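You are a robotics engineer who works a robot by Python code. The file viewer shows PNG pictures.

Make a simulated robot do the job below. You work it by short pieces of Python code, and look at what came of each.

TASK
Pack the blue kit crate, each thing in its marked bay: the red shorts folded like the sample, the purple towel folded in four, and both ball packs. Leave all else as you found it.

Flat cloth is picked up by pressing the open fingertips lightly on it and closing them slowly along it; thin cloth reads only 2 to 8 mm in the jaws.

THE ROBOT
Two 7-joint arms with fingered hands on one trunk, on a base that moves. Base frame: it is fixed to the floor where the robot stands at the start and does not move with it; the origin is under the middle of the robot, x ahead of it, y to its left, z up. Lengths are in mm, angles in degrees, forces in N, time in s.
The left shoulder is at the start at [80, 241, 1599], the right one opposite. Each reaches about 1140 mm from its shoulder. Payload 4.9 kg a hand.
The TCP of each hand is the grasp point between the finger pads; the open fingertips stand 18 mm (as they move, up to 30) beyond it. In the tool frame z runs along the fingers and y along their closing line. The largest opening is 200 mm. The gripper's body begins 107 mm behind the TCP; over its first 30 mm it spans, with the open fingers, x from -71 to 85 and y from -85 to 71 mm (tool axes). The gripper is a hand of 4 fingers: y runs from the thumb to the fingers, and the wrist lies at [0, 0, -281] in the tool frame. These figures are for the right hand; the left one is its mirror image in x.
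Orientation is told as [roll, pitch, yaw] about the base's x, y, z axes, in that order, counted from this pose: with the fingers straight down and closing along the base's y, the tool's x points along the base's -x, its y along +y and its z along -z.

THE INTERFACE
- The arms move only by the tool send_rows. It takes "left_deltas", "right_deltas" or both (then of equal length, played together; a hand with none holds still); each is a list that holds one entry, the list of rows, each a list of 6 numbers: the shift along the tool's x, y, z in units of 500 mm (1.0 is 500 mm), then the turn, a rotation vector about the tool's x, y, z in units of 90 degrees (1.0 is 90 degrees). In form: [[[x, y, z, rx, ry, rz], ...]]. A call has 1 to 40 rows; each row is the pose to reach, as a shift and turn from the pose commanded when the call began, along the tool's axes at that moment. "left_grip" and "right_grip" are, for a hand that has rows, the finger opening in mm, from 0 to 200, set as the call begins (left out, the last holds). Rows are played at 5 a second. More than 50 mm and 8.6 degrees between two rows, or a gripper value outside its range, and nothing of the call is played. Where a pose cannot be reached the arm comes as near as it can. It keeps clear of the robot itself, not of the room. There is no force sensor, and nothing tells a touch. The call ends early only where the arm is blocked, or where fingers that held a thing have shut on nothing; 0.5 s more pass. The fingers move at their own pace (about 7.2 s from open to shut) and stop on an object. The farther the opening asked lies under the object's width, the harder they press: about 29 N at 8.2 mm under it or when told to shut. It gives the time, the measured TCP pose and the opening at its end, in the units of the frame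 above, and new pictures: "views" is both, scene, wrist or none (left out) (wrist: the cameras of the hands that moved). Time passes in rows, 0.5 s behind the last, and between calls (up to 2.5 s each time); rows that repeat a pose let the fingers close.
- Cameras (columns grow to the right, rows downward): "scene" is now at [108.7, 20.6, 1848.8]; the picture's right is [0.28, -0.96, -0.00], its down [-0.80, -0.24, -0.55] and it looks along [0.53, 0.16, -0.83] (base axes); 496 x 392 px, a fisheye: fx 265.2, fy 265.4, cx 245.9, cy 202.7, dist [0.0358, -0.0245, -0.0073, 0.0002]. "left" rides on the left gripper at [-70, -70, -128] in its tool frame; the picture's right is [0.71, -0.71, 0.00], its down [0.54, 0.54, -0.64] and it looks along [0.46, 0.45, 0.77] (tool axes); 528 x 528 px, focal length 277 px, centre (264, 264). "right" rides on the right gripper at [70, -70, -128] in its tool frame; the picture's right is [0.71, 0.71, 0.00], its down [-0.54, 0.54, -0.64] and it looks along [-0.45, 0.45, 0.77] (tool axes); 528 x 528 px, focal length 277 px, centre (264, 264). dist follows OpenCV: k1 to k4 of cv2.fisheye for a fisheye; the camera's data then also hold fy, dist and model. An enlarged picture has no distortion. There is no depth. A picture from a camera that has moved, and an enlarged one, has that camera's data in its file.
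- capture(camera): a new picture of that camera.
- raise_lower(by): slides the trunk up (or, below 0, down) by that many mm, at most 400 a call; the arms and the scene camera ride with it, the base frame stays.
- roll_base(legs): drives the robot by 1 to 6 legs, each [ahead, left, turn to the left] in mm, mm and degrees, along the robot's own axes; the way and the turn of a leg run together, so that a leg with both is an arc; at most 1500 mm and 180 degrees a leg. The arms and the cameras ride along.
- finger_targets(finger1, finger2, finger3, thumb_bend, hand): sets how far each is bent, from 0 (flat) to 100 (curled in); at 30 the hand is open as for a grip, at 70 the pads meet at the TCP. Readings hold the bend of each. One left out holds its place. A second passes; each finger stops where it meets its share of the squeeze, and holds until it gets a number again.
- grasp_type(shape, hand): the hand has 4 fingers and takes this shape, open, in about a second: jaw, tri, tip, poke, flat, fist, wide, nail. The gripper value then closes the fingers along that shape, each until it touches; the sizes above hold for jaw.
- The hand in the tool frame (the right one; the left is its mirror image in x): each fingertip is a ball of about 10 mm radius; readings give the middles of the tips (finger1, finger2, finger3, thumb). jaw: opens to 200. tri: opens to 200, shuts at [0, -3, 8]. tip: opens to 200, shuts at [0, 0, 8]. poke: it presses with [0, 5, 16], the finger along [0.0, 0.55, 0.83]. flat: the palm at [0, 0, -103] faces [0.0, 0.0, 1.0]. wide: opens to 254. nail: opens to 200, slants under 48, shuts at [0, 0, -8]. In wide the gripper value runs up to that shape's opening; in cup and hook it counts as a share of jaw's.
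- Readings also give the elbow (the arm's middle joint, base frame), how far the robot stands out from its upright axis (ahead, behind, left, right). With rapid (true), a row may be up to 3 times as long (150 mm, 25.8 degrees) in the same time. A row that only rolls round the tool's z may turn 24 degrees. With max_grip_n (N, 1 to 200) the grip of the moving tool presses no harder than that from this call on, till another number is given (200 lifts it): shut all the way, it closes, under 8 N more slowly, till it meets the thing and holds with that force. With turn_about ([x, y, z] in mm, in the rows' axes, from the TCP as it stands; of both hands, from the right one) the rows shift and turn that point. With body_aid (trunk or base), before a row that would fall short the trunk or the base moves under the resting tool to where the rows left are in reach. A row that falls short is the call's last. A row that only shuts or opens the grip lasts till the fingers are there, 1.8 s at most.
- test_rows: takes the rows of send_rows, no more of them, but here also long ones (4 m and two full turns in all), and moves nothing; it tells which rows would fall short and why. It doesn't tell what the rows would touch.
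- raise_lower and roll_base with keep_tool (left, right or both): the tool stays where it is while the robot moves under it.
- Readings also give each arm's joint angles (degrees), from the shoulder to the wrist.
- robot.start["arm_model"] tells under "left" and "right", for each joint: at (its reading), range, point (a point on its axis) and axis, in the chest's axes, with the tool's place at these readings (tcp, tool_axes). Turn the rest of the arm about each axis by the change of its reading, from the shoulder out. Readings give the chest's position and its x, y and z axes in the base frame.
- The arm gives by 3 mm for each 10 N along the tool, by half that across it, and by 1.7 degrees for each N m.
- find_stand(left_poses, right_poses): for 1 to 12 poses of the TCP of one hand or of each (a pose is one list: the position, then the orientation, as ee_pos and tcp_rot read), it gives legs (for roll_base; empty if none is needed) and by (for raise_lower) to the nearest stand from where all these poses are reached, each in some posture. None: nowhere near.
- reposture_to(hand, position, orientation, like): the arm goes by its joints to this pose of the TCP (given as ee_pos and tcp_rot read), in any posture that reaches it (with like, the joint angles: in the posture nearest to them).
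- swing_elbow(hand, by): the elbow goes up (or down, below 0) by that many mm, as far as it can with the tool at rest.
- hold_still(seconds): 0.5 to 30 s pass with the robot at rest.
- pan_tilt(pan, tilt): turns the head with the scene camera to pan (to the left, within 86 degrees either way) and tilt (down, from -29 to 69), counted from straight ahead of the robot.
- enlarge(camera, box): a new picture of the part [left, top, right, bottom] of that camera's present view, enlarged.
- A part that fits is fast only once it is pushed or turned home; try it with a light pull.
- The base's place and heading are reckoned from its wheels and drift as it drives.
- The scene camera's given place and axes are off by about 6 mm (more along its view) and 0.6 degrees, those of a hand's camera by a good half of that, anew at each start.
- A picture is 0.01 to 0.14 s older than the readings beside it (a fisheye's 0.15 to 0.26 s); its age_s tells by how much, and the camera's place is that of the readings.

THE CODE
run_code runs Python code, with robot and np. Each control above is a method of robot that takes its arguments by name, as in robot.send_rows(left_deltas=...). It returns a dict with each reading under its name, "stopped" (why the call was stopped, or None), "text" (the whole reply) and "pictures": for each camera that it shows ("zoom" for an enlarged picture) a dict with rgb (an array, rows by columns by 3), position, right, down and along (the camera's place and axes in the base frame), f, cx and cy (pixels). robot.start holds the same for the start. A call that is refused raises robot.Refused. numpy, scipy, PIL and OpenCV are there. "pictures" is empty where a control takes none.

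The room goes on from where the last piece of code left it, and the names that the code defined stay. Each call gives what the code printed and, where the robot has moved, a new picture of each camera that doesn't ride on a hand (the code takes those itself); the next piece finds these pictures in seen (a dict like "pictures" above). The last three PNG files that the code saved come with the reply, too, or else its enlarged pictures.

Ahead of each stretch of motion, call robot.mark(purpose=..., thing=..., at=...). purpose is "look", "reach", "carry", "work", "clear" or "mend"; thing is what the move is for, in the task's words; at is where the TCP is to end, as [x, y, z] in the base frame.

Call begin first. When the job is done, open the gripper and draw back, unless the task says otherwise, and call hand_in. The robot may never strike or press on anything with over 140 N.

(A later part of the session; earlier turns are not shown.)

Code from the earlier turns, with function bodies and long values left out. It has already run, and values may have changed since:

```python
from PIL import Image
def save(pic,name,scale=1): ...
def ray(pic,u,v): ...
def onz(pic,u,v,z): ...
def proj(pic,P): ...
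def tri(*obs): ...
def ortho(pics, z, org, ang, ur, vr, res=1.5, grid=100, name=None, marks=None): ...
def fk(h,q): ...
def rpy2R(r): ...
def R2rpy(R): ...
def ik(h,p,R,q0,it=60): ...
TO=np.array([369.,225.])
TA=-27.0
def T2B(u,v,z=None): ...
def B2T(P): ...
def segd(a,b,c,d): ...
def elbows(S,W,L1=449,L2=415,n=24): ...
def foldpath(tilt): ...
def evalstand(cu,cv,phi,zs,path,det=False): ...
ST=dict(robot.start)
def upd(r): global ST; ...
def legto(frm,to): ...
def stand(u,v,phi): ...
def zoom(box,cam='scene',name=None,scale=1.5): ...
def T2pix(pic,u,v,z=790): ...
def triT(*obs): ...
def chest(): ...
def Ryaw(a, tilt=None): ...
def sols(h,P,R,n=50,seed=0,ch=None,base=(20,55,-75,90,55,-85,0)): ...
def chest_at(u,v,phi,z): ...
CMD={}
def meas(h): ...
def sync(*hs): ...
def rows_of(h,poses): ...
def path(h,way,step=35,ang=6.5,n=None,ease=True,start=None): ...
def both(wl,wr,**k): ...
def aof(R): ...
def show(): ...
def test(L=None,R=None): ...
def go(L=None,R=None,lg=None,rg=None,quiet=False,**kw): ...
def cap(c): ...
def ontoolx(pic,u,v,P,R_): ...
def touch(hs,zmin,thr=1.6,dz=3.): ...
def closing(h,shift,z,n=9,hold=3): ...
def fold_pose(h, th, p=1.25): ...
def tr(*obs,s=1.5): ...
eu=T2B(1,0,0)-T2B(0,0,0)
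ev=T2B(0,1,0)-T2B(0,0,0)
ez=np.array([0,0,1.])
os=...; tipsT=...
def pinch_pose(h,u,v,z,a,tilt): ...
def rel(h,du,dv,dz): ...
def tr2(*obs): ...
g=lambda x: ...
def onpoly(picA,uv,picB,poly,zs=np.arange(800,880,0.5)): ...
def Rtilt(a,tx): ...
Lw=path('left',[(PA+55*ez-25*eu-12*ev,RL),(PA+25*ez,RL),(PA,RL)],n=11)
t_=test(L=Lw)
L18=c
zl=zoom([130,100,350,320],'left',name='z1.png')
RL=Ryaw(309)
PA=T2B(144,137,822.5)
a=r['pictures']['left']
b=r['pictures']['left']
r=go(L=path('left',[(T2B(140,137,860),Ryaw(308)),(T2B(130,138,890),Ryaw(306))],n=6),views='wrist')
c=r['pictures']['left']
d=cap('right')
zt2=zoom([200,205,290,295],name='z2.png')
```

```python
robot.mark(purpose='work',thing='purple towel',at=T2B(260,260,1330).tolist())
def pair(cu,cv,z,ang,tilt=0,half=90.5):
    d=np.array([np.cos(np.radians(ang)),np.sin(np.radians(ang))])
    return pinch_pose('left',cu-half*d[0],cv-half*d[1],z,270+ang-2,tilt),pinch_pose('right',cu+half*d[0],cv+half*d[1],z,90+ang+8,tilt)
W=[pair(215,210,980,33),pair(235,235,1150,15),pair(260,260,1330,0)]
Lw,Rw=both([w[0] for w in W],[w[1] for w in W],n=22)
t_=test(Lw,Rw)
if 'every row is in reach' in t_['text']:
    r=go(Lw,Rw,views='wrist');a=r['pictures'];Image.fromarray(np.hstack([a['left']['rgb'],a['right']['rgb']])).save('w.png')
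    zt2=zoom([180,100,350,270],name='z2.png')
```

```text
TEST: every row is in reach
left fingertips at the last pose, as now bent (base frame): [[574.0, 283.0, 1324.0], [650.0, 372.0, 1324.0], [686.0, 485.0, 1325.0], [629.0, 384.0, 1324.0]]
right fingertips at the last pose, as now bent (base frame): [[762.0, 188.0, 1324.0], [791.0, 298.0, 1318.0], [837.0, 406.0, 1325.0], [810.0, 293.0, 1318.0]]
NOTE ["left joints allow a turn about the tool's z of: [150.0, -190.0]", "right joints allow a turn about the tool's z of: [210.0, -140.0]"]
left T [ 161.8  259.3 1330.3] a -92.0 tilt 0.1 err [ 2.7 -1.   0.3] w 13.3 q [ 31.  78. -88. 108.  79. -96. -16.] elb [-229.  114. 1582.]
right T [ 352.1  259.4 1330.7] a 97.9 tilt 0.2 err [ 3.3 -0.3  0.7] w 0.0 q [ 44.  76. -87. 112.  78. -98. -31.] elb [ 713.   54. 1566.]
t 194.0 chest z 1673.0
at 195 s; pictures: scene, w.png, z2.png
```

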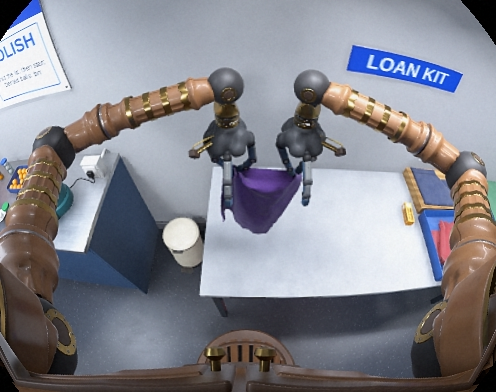

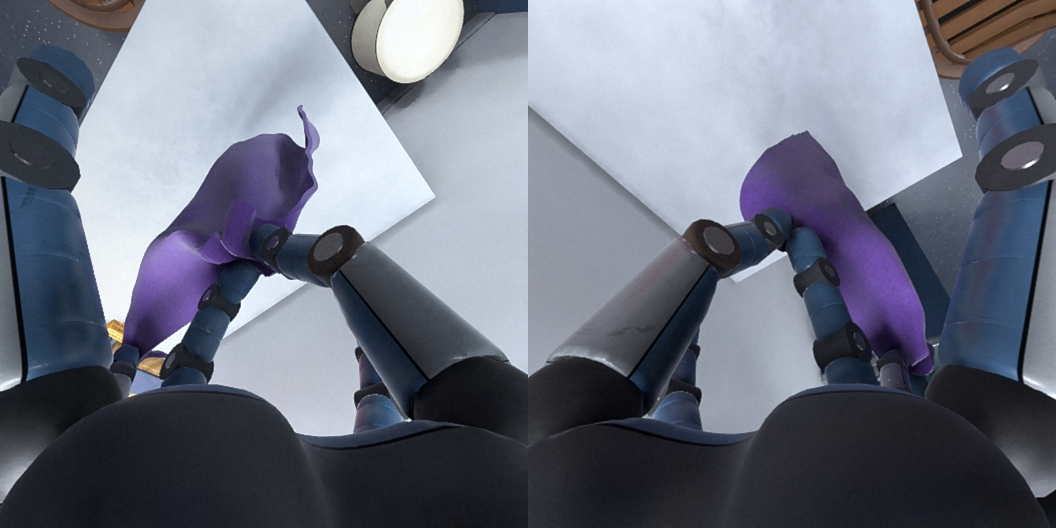

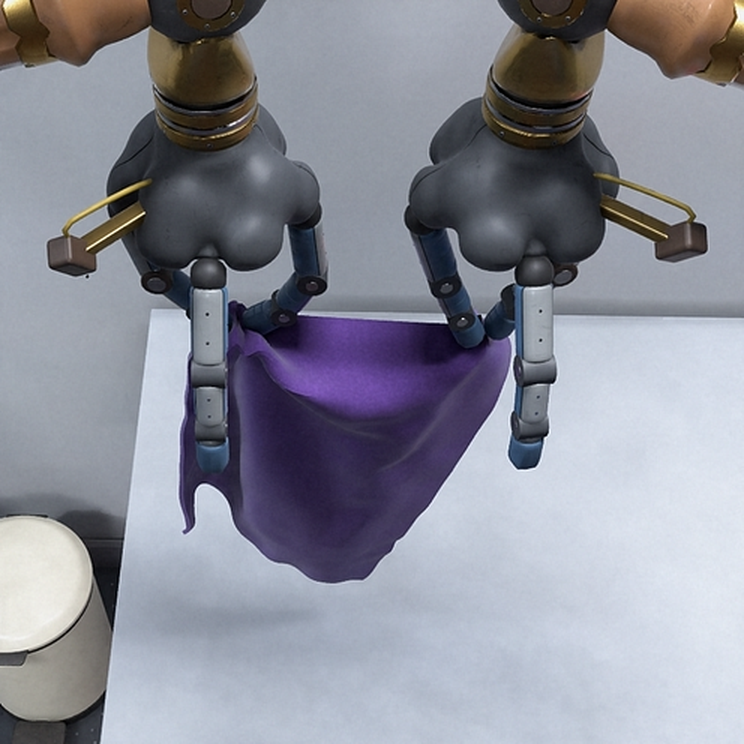

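```python
L19=a['left'];R19=a['right']
print('corner',tr2((L19,299,105),(zt2,187/1.5,533/1.5)))
zl=zoom([110,80,390,360],'left');zr=zoom([170,110,450,390],'right')
Image.fromarray(np.hstack([g(zl['rgb']),g(zr['rgb'])])).resize((1584,792),Image.LANCZOS).save('w.png')
z_=zoom([210,155,315,245],name='z2.png',scale=2);im=np.array(Image.open('z2.png'));Image.fromarray(g(im)).save('z2.png')
```

```text
corner (array([110.6, 288. , 979. ]), [4.8, 4.8])
at 198 s; pictures: w.png, z2.png
```

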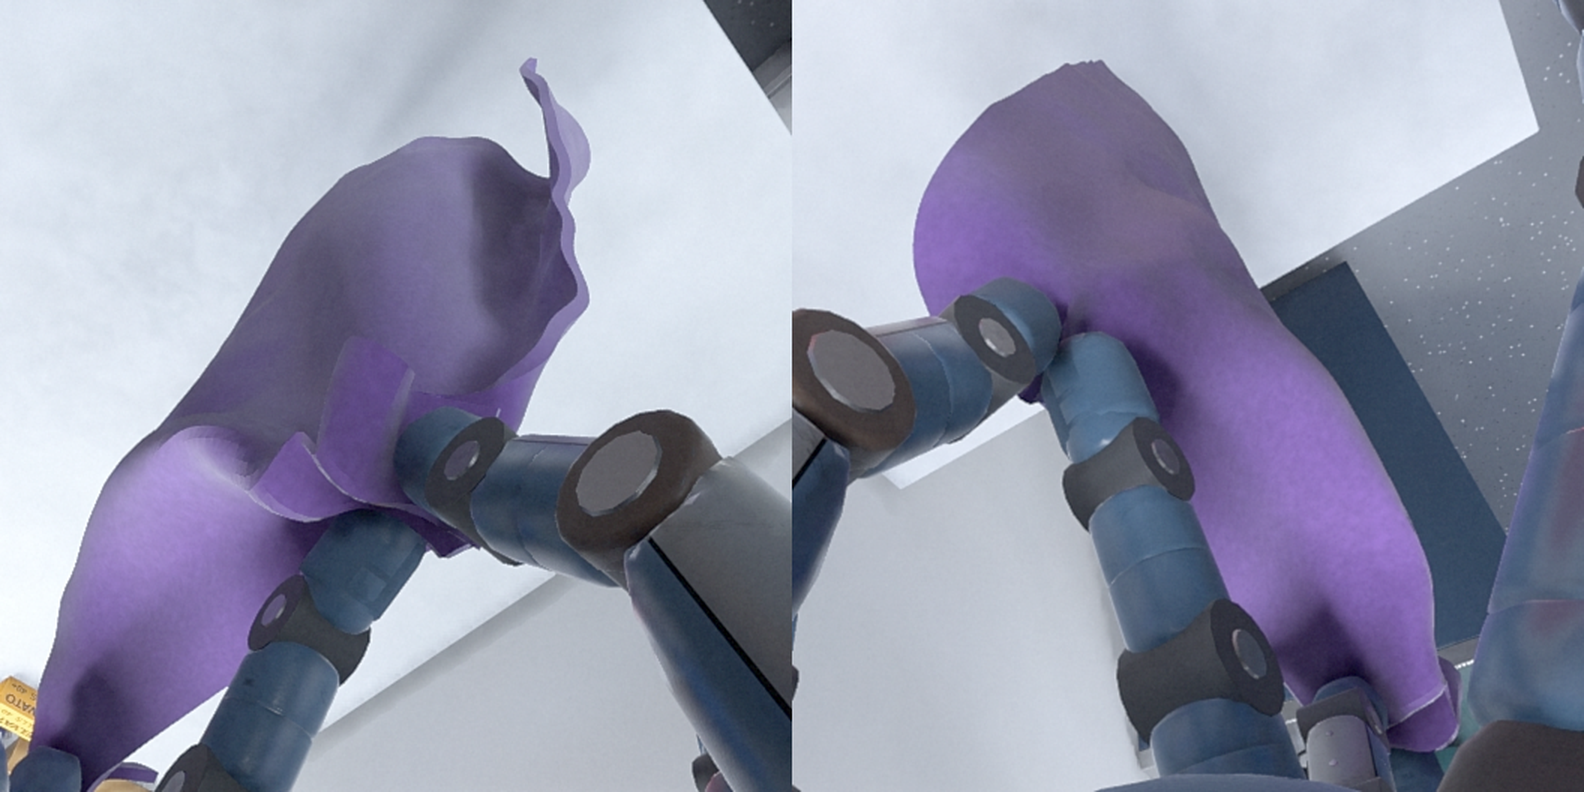

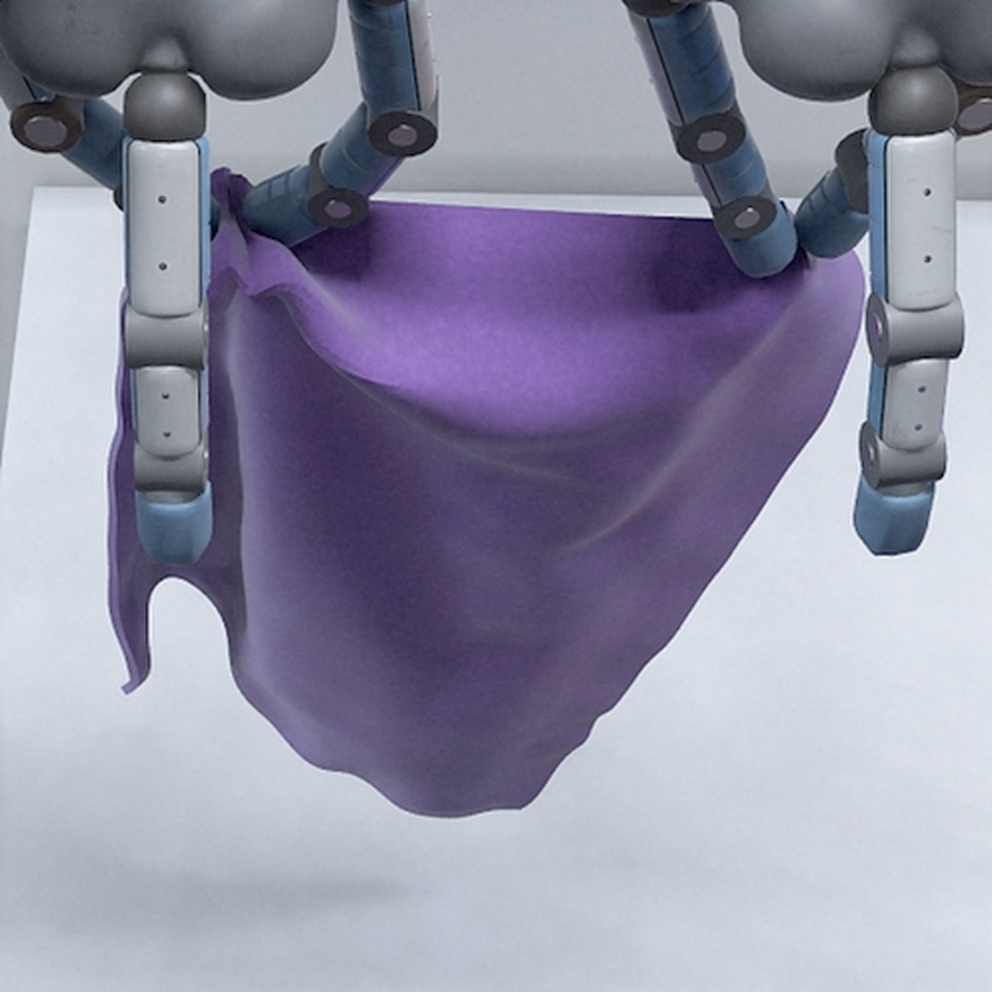

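```python
leg=legto(ST['robot x, y, heading'],stand(290,-290,0));print(leg)
r=upd(robot.roll_base(legs=[leg]));sync();print(B2T(ST['robot x, y, heading']))
pl=[(470,1290,0),(530,1245,0),(520,1215,0),(480,1192,0),(440,1150,0),(400,1125,0),(270,990,0),(150,882,0),(95,842,0)]
W=[pair(320,v,z,0,t) for v,z,t in pl]
Lw,Rw=both([w[0] for w in W],[w[1] for w in W],n=34)
t_=test(Lw,Rw)
if 'every row is in reach' in t_['text']:
    r=go(Lw,Rw,views='wrist');a=r['pictures'];Image.fromarray(np.hstack([a['left']['rgb'],a['right']['rgb']])).save('w.png')
    zt2=zoom([180,170,320,310],name='z2.png')
```

```text
[71.80060068997348, -92.9991604193455, 0.3999999999999986]
[ 297.2 -292.    63.2]
TEST: every row is in reach
left fingertips at the last pose, as now bent (base frame): [[549.0, 109.0, 836.0], [627.0, 203.0, 837.0], [661.0, 311.0, 837.0], [604.0, 210.0, 836.0]]
right fingertips at the last pose, as now bent (base frame): [[737.0, 6.0, 840.0], [767.0, 121.0, 833.0], [818.0, 239.0, 840.0], [779.0, 121.0, 838.0]]
NOTE ["left joints allow a turn about the tool's z of: [190.0, -220.0]", "right joints allow a turn about the tool's z of: [230.0, -170.0]"]
left T [217.   92.9 842.4] a -91.9 tilt 0.2 err [-1.9 -2.4  0.4] w 13.3 q [  46.   44. -133.   94.   34.  -65.  -11.] elb [-135.   10. 1331.]
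right T [410.3  93.1 843.4] a 97.9 tilt 0.1 err [-3.6 -2.3  1.4] w 0.4 q [  55.   44. -136.   96.   32.  -65.  -22.] elb [ 753.  -22. 1331.]
t 211.1 chest z 1673.4
at 211 s; pictures: scene, w.png, z2.png
```

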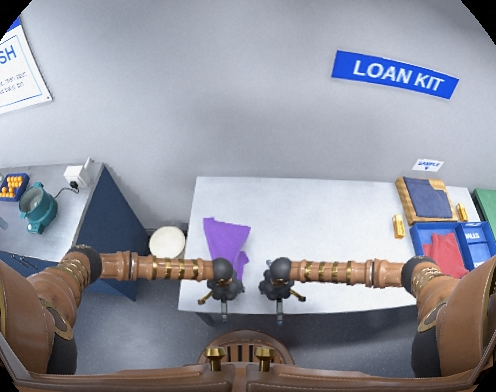

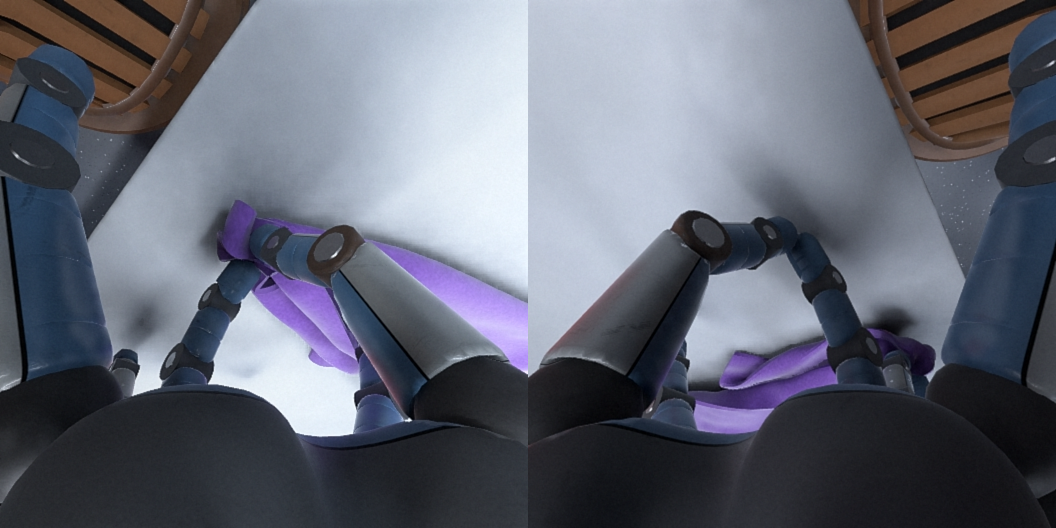

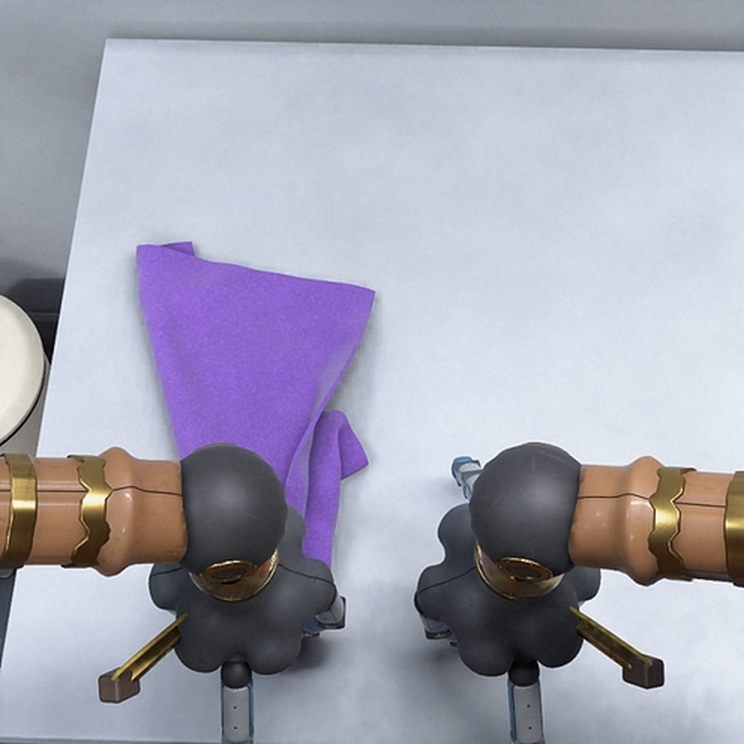

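```python
z_=zoom([195,205,275,285],name='z2.png',scale=2)
_=ortho([zt2,z_],806,TO,TA,(0,500),(0,560),res=0.7,grid=50,name='o.png')
zr=zoom([130,300,330,450],'right',name='z1.png')
```

```text
at 211 s; pictures: z2.png, o.png, z1.png
```

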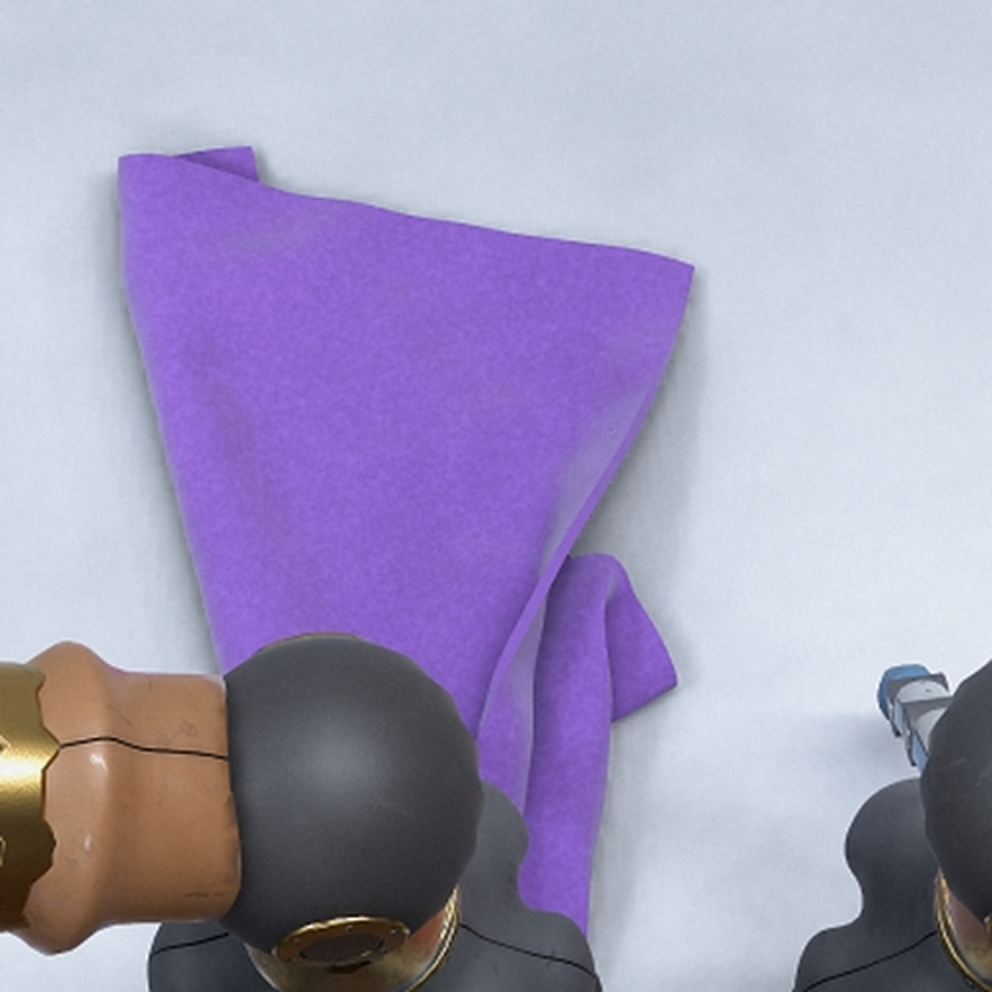

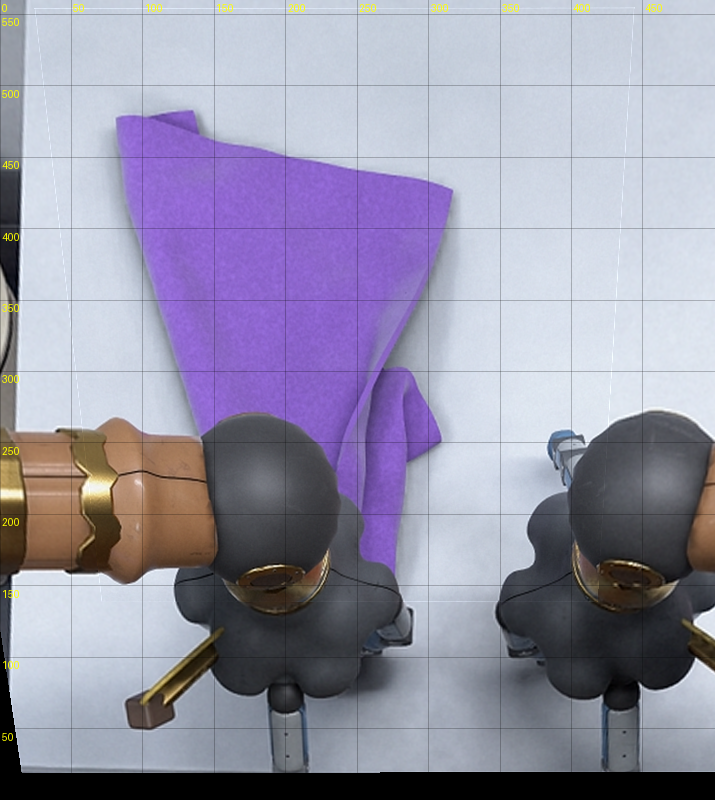

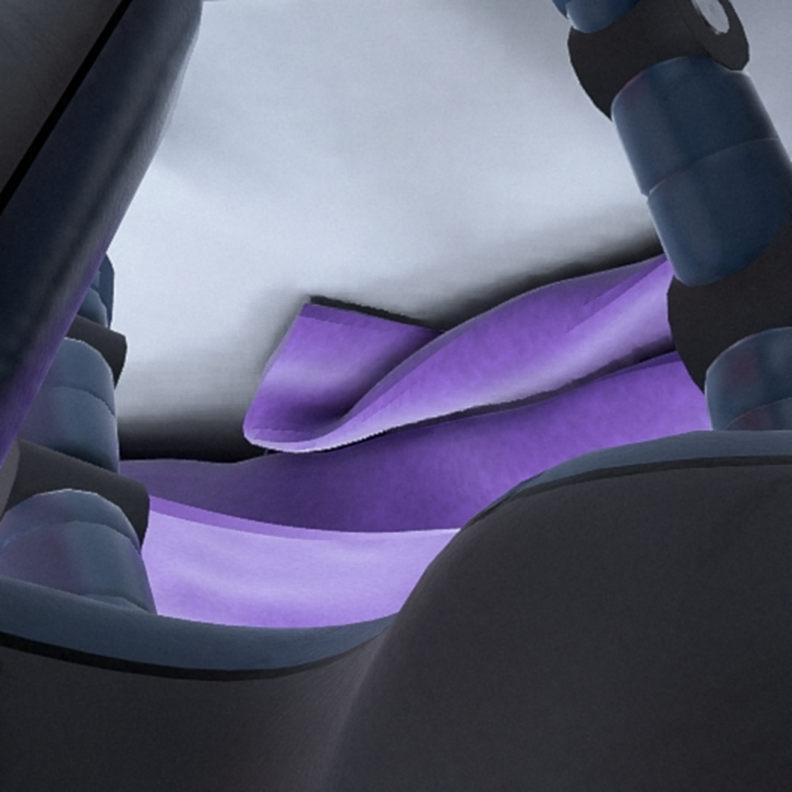

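```python
robot.mark(purpose='mend',thing='purple towel',at=T2B(330,260,822).tolist())
RRt=Rtilt(115,-20)
th=np.array([0,-33,8.])
def thumb_at(u,v,z,R): return T2B(u,v,z)-R@th,R
Lw=[CMD['left']]*7+path('left',[(T2B(205,85,885),Ryaw(272)),(T2B(110,200,940),Ryaw(305)),(T2B(70,330,950),Ryaw(336))],n=14)
Rw=path('right',[(T2B(420,150,890),Ryaw(103))],n=9);Rw+=path('right',[thumb_at(350,235,880,Rtilt(112,-12)),thumb_at(305,253,845,RRt)],n=12,start=Rw[-1])
t_=test(Lw,Rw)
if 'every row is in reach' in t_['text']:
    r=go(Lw,Rw,lg=46,rg=46,views='wrist');a=r['pictures'];Image.fromarray(np.hstack([a['left']['rgb'],a['right']['rgb']])).save('w.png')
    z_=zoom([190,205,300,315],name='z2.png')
    _=ortho([a['right']],808,TO,TA,(200,400),(150,350),res=0.35,grid=20,name='o.png',marks=tipsT('right'))
```

```text
TEST: every row is in reach
left fingertips at the last pose, as now bent (base frame): [[650.0, 397.0, 945.0], [593.0, 505.0, 945.0], [505.0, 577.0, 944.0], [577.0, 486.0, 944.0]]
right fingertips at the last pose, as now bent (base frame): [[720.0, 182.0, 867.0], [713.0, 311.0, 860.0], [729.0, 444.0, 867.0], [728.0, 313.0, 857.0]]
NOTE ["left joints allow a turn about the tool's z of: [210.0, -180.0]", "right joints allow a turn about the tool's z of: [260.0, -110.0]"]
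left T [ 67.3 328.1 950.3] a -23.9 tilt 0.3 err [-2.7 -1.9  0.3] w 44.6 q [  53.   46. -103.   84.   46.  -76.   18.] elb [-176.    9. 1357.]
right T [275.9 239.2 864.7] a 115.0 tilt 19.8 err [-3.5 -1.8  0.9] w 46.4 q [  31.   44. -109.   71.   67.  -54.  -67.] elb [ 652.   64. 1340.]
t 216.4 chest z 1673.5
at 216 s; pictures: scene, w.png, z2.png, o.png
```

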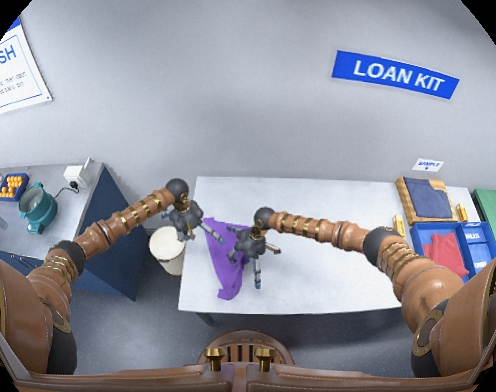

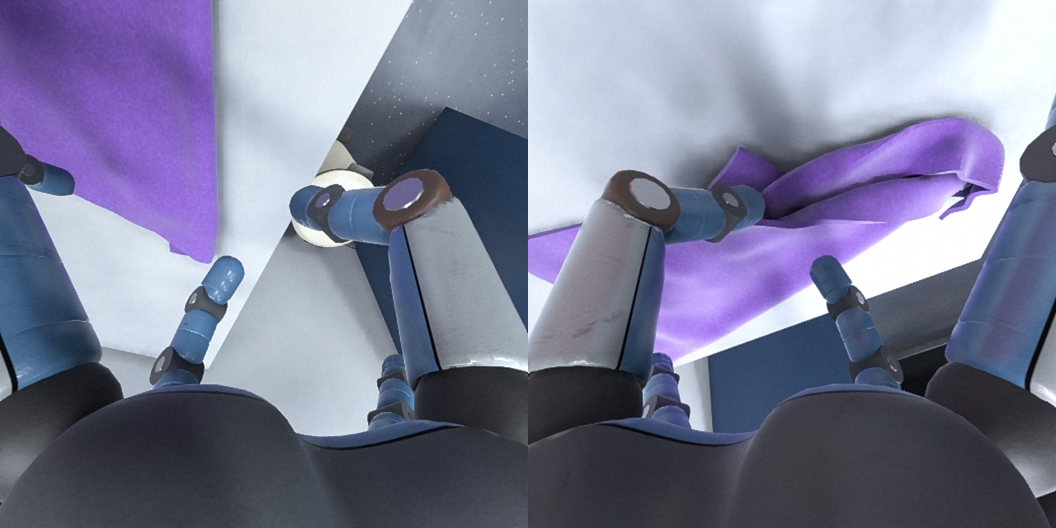

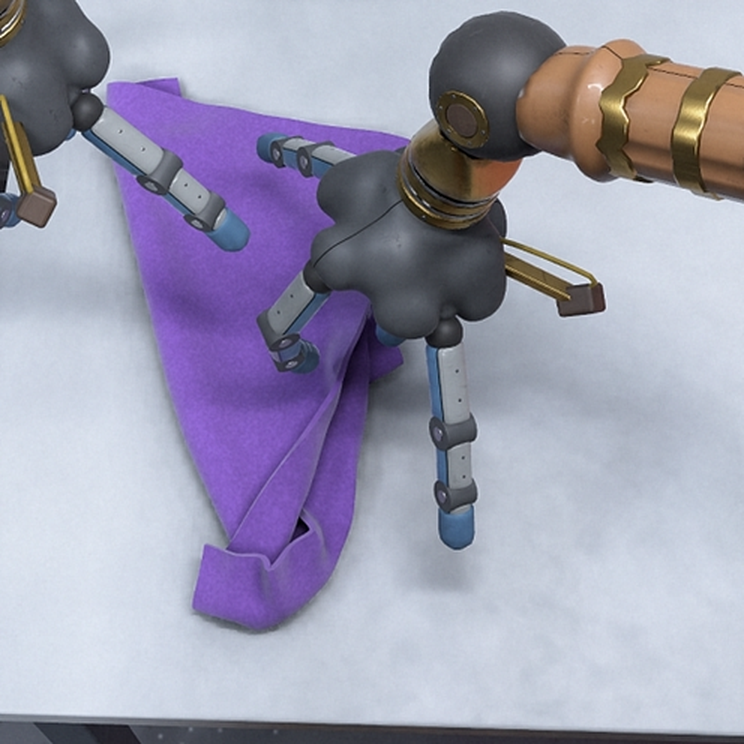

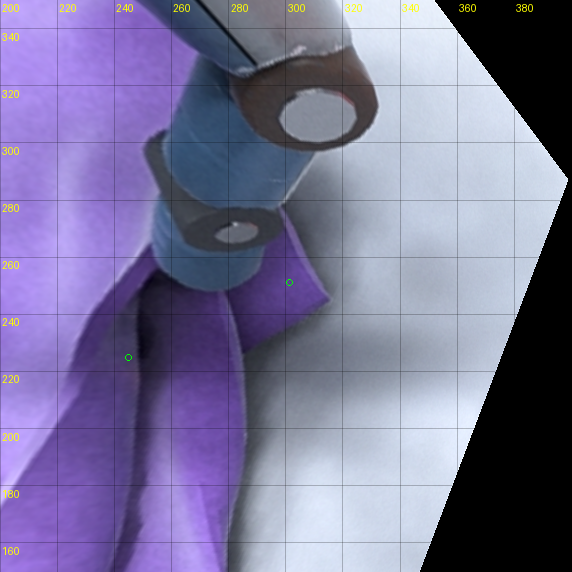

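```python
sync()
RRt=Rtilt(117,-28)
Rw=path('right',[thumb_at(304,246,825,RRt),thumb_at(304,246,812,RRt)],n=6)
r=go(R=Rw);e=ST['right_ee_pos'][2]-CMD['right'][0][2]
z=812 if e>1.2 else 810.5
Rw=path('right',[thumb_at(304,246,z,RRt),thumb_at(372,272,z,RRt)],n=10)
r=go(R=Rw,views='wrist');a=r['pictures'];b=cap('left');Image.fromarray(np.hstack([b['rgb'],g(a['right']['rgb'])])).save('w.png')
z_=zoom([190,205,300,315],name='z2.png')
_=ortho([a['right']],808,TO,TA,(200,400),(150,350),res=0.35,grid=20,name='o.png',marks=tipsT('right'))
```

```text
NOTE ["right joints allow a turn about the tool's z of: [270.0, -80.0]"]
left T [ 67.4 327.8 950.5] a -23.9 tilt 0.4 err [ 0.1 -0.3  0.2] w 44.6 q [  53.   46. -103.   84.   46.  -76.   18.] elb [-176.    9. 1357.]
right T [282.  234.5 835.3] a 116.9 tilt 27.8 err [ 0.6 -0.   0.7] w 46.4 q [  31.   39. -104.   61.   78.  -53.  -86.] elb [ 639.   45. 1321.]
t 218.1 chest z 1673.6
NOTE ["right joints allow a turn about the tool's z of: [270.0, -70.0]"]
left T [ 67.4 327.8 950.4] a -23.9 tilt 0.4 err [ 0.1 -0.3  0.1] w 44.6 q [  53.   46. -103.   84.   46.  -76.   18.] elb [-176.    9. 1357.]
right T [348.8 260.7 835.2] a 117.0 tilt 27.8 err [-0.6  0.2  2.1] w 45.0 q [  35.   41. -104.   58.   82.  -54.  -94.] elb [ 666.   45. 1330.]
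t 220.4 chest z 1673.3
at 221 s; pictures: scene, w.png, z2.png, o.png
```

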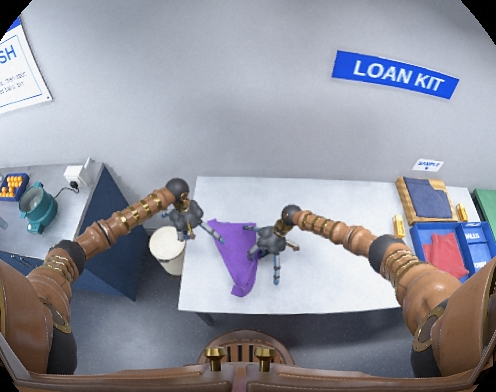

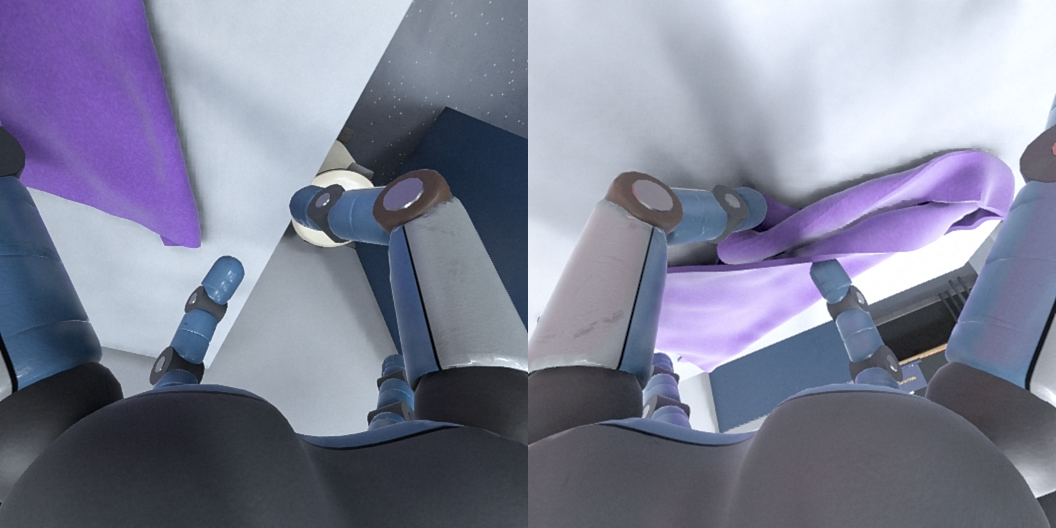

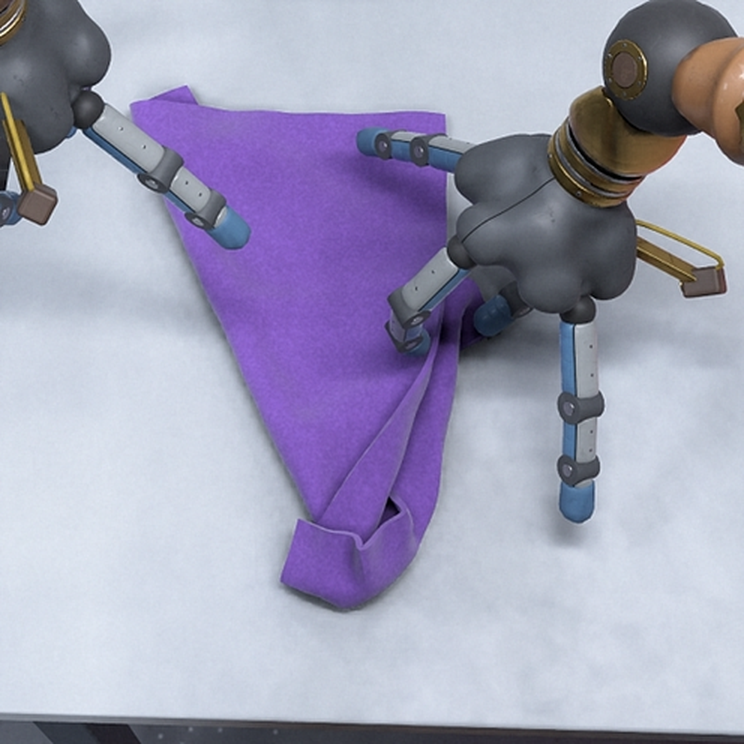

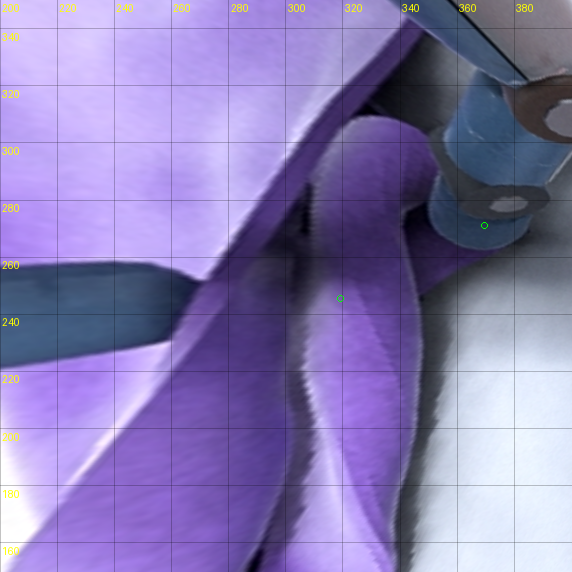

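```python
L20=b
o=[ortho([p],807,TO,TA,(60,400),(330,540),res=0.5,grid=50) for p in (z_,L20)]
Image.fromarray(np.hstack(o)).save('o.png')
zl=zoom([120,180,240,300],'left',name='z1.png')
```

```text
at 221 s; pictures: o.png, z1.png
```

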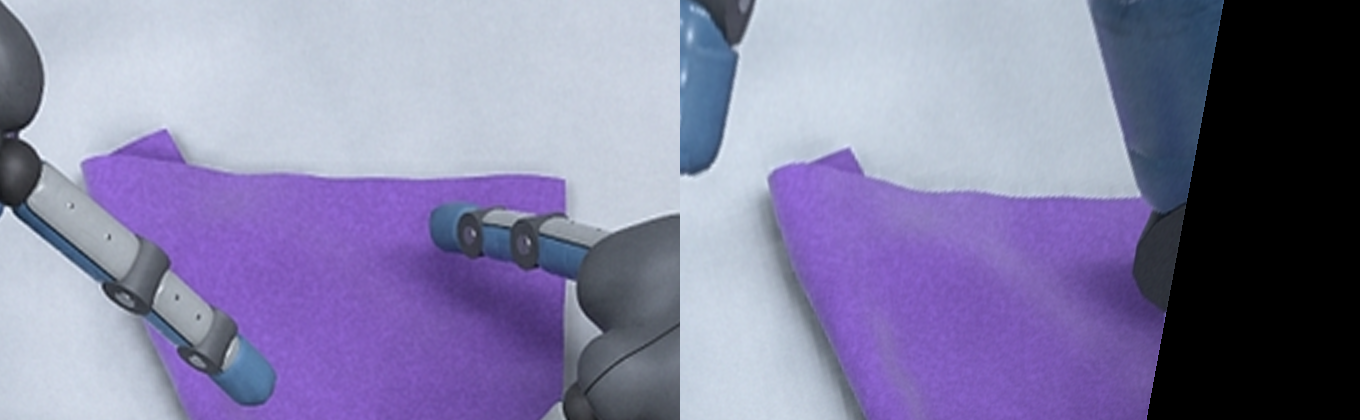

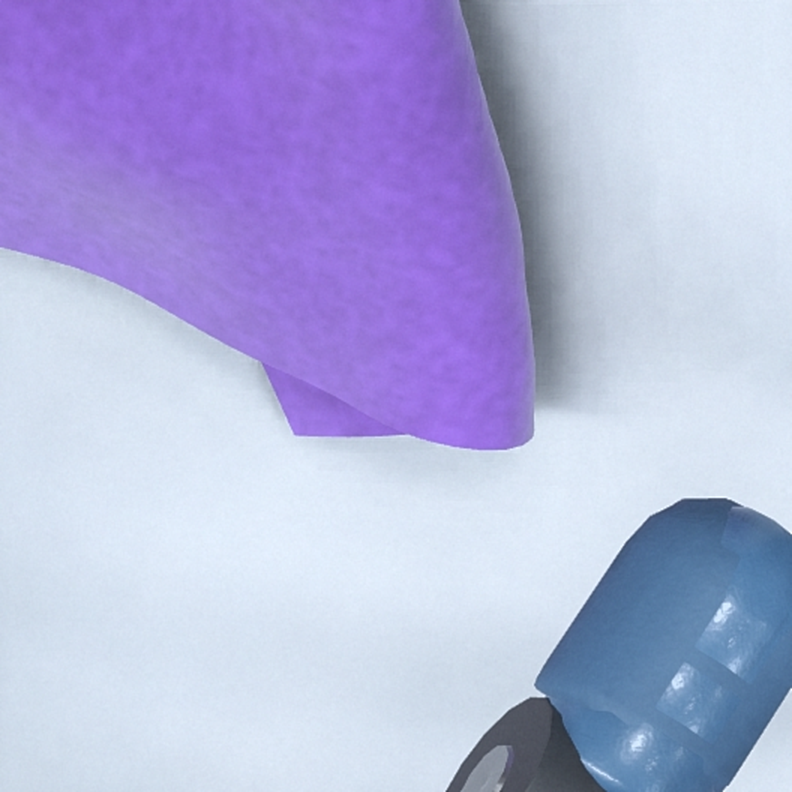

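```python
robot.mark(purpose='reach',thing='purple towel',at=T2B(333,402,821).tolist())
go(R=path('right',[(T2B(365,285,900),Ryaw(135))],n=7),rg=50)
r=upd(robot.raise_lower(by=-220,keep_tool='both'));sync()
RL=Rtilt(355,-3);RR=Ryaw(178)
Lw,Rw=both([(T2B(120,450,900),Ryaw(350)),thumb_at(141,458,845,RL)],[(T2B(340,380,885),Ryaw(168)),(T2B(333,401,855),RR)],n=11)
t_=test(Lw,Rw)
if 'every row is in reach' in t_['text']:
    r=go(Lw,Rw,views='wrist');a=r['pictures'];Image.fromarray(np.hstack([a['left']['rgb'],a['right']['rgb']])).save('w.png')
    def two(ul,vl,ur,vr,z=806,pl=None,pr=None,res=0.35):
        mk=tipsT('left')+tipsT('right');ims=[]
        for p,u,v in ((pl or a['left'],ul,vl),(pr or a['right'],ur,vr)):
            ortho([p],z,TO,TA,(u-100,u+100),(v-100,v+100),res=res,grid=20,name='t.png',marks=mk);ims.append(np.array(Image.open('t.png')))
        os.remove('t.png');Image.fromarray(np.hstack(ims)).save('o.png')
    two(140,440,320,400)
```

```text
NOTE ["right joints allow a turn about the tool's z of: [280.0, -120.0]"]
left T [ 67.3 328.  950.5] a -23.9 tilt 0.3 err [ 0.  -0.1  0.2] w 44.6 q [  53.   46. -103.   85.   46.  -76.   18.] elb [-176.    9. 1356.]
right T [365.6 284.6 900. ] a 134.9 tilt 0.1 err [ 0.6 -0.4  0. ] w 49.3 q [  30.   54. -117.   80.   55.  -62.  -68.] elb [ 679.  112. 1397.]
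t 222.3 chest z 1672.6
TEST: every row is in reach
left fingertips at the last pose, as now bent (base frame): [[843.0, 518.0, 866.0], [737.0, 624.0, 846.0], [595.0, 673.0, 868.0], [702.0, 568.0, 844.0]]
right fingertips at the last pose, as now bent (base frame): [[974.0, 361.0, 867.0], [830.0, 401.0, 846.0], [719.0, 502.0, 869.0], [864.0, 462.0, 846.0]]
NOTE ["left joints allow a turn about the tool's z of: [210.0, -150.0]", "right joints allow a turn about the tool's z of: [310.0, -50.0]"]
left T [134.8 482.2 860.5] a -12.3 tilt 6.4 err [-9.1 -8.2  5.8] w 44.6 q [ 33.  55. -83.  72.  57. -80.  25.] elb [-117.  117. 1200.]
right T [353.6 414.9 849.2] a 168.6 tilt 3.1 err [20.6 13.9 -5.8] w 49.3 q [  22.   70. -106.   75.   75.  -72. -111.] elb [ 654.  187. 1287.]
t 228.8 chest z 1453.0
at 229 s; pictures: scene, w.png, o.png
```

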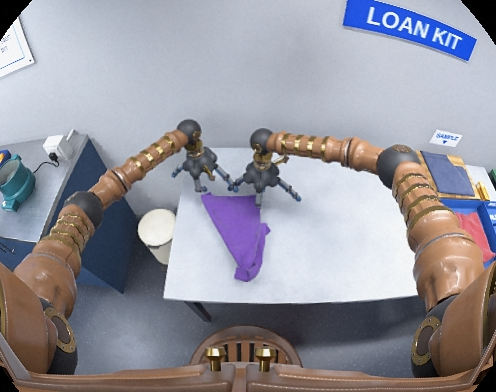

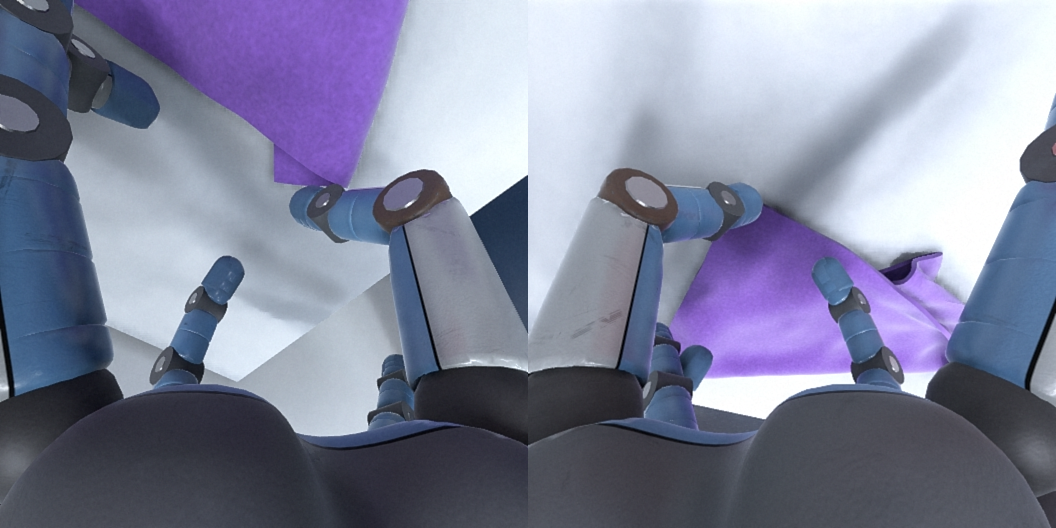

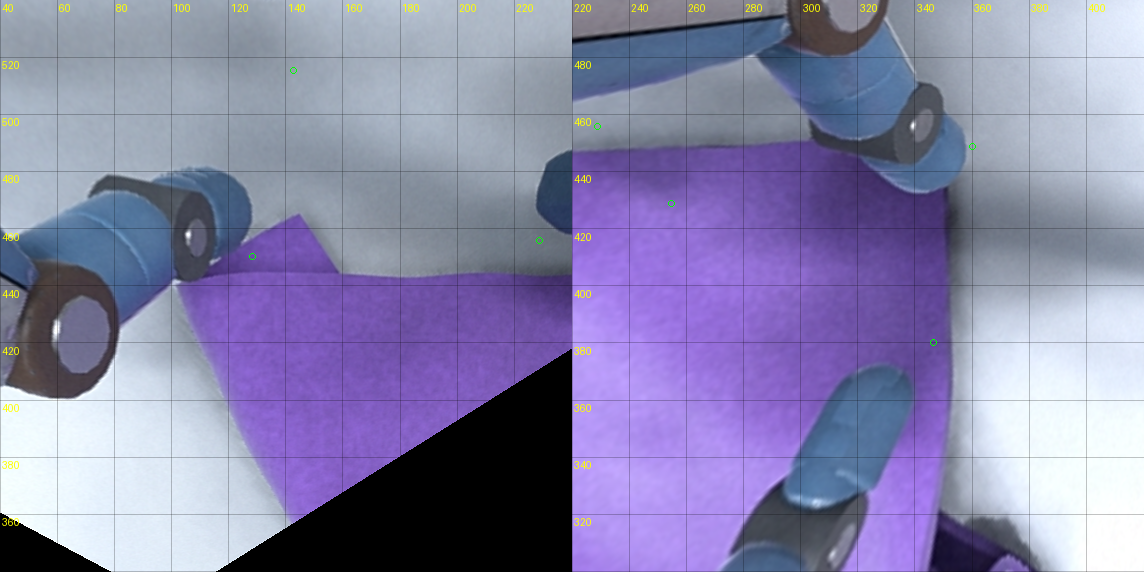

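```python
robot.mark(purpose='mend',thing='purple towel',at=T2B(420,410,865).tolist())
Lw,Rw=both([(T2B(125,478,862),Ryaw(342)),(T2B(100,485,865),Ryaw(342))],[(T2B(365,418,858),Ryaw(165)),(T2B(425,415,865),Ryaw(165))],n=8)
r=go(Lw,Rw,views='wrist');print(ST['left_fingertips'],ST['right_fingertips'],ST['left_bend'],ST['right_bend'])
a=r['pictures'];Image.fromarray(np.hstack([a['left']['rgb'],a['right']['rgb']])).save('w.png')
two(140,440,320,400)
```

```text
NOTE ["left joints allow a turn about the tool's z of: [190.0, -170.0]", "right joints allow a turn about the tool's z of: [310.0, -60.0]"]
left T [100.  484.3 864.2] a -18.0 tilt 0.2 err [ 0.  -0.7 -0.8] w 44.6 q [ 32.  58. -84.  68.  58. -83.  19.] elb [-115.  132. 1219.]
right T [424.5 415.1 863.8] a 165.2 tilt 0.4 err [-0.5  0.1 -1.2] w 49.3 q [  33.   72. -108.   83.   72.  -70. -108.] elb [ 726.  163. 1299.]
t 231.6 chest z 1452.4
[[-143.2, 0.1, -10.9], [0.1, 33.3, 9.2], [146.2, 0.4, -14.8], [0.0, -33.4, 8.1]] [[144.6, -0.3, -13.2], [-0.3, 35.2, 8.4], [-144.6, 0.6, -12.8], [-0.3, -35.0, 7.5]] [0.0, 61.0, 0.0, 61.0] [0.0, 60.0, 0.0, 60.0]
at 232 s; pictures: scene, w.png, o.png
```

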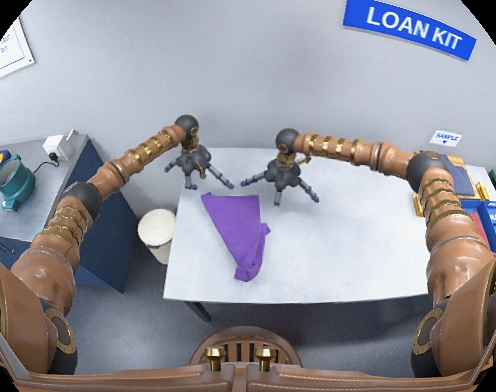

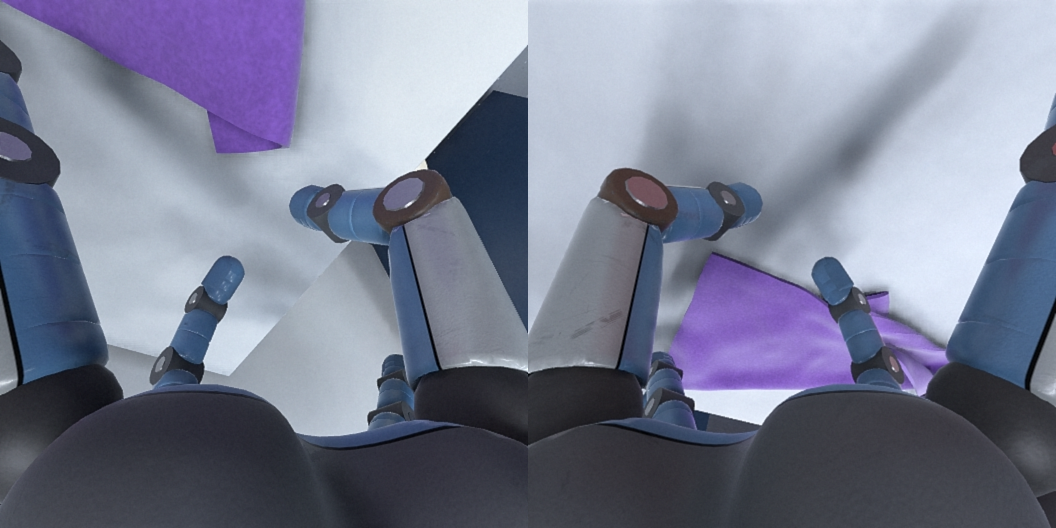

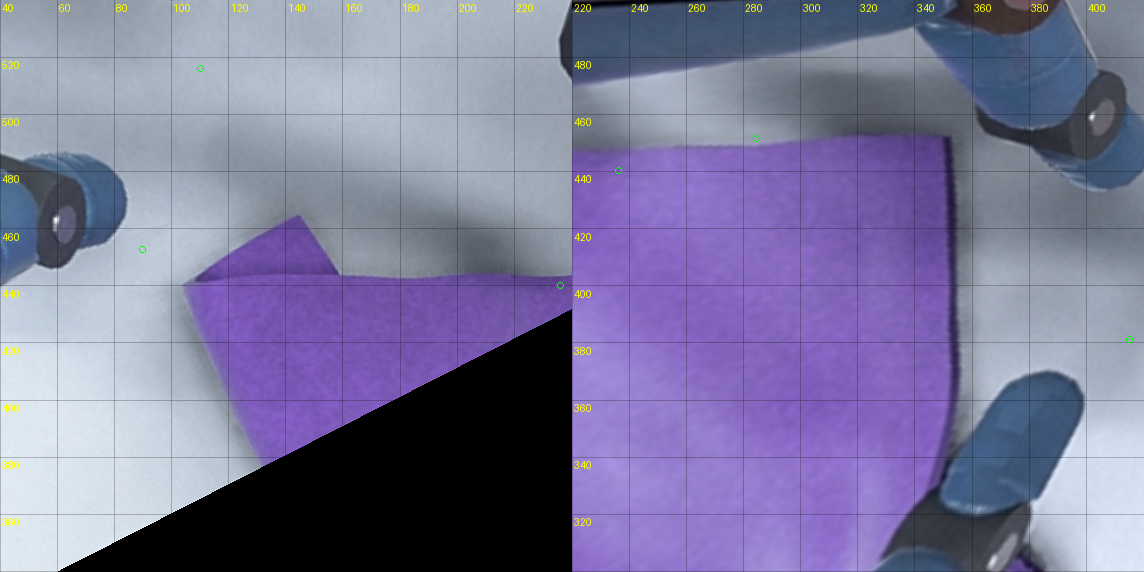

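```python
def hand_pts(h,P,R,w=None):
    w=ST[h+'_grip_width'] if w is None else w
    pts=[];rad=[]
    def fing(d,r,z):
        kr=np.interp(r,[10,35,116,146],[58,70,98,112]);kz=np.interp(r,[10,35,116,146],[-48,-46,-55,-62])
        pl=np.array([[58,-100],[kr,kz],[r,z]])
        for a_,b_ in zip(pl[:-1],pl[1:]):
            for t in np.linspace(0,1,7):
                q=a_+(b_-a_)*t;pts.append([d[0]*q[0],d[1]*q[0],q[1]]);rad.append(14)
    for s in (1,-1):
        fing((0,s),10+w/2,8);fing((s,0),146,-13);fing((s,0),116,6)
    pts+=[[0,0,-140],[0,0,-210],[0,0,-281],[70 if h=='right' else -70,-70,-135]];rad+=[80,50,65,24]
    return P+np.array(pts)@R.T,np.array(rad)
def clear(Lw=None,Rw=None,wl=None,wr=None):
    n=len(Lw or Rw);Lw=Lw or [CMD['left']]*n;Rw=Rw or [CMD['right']]*n;out=[]
    for l,r_ in zip(Lw,Rw):
        A,ra=hand_pts('left',*l,wl);B,rb=hand_pts('right',*r_,wr)
        out.append((np.linalg.norm(A[:,None]-B[None],axis=-1)-ra[:,None]-rb[None]).min())
    print('clearance',np.round(out).astype(int));return min(out)
robot.mark(purpose='reach',thing='purple towel',at=T2B(339,411,820).tolist())
RL=Rtilt(8,-3);RR=Ryaw(184)
Lw,Rw=both([(T2B(105,490,862),Ryaw(5)),thumb_at(142,457,840,RL),thumb_at(142,457,811.5,RL)],[(T2B(420,408,862),Ryaw(185)),(T2B(339,411,850),RR),(T2B(339,411,819.5),RR)],n=14)
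if clear(Lw,Rw)>12:
    r=go(Lw,Rw,views='wrist');a=r['pictures'];Image.fromarray(np.hstack([a['left']['rgb'],a['right']['rgb']])).save('w.png')
```

```text
clearance [15 14 17 25 37 52 67 72 76 51 22 19 18 18]
NOTE ["left joints allow a turn about the tool's z of: [220.0, -140.0]", "right joints allow a turn about the tool's z of: [320.0, -50.0]"]
left T [137.  487.4 822.1] a 8.1 tilt 2.5 err [-0.4 -1.8  0.9] w 44.6 q [ 27.  53. -81.  65.  51. -80.  46.] elb [ -79.  127. 1190.]
right T [338.2 410.7 821.2] a -175.7 tilt 0.1 err [-0.8 -0.3  1.7] w 50.0 q [  21.   69. -109.   74.   73.  -67. -124.] elb [ 646.  186. 1278.]
t 234.9 chest z 1452.4
at 235 s; pictures: scene, w.png
```

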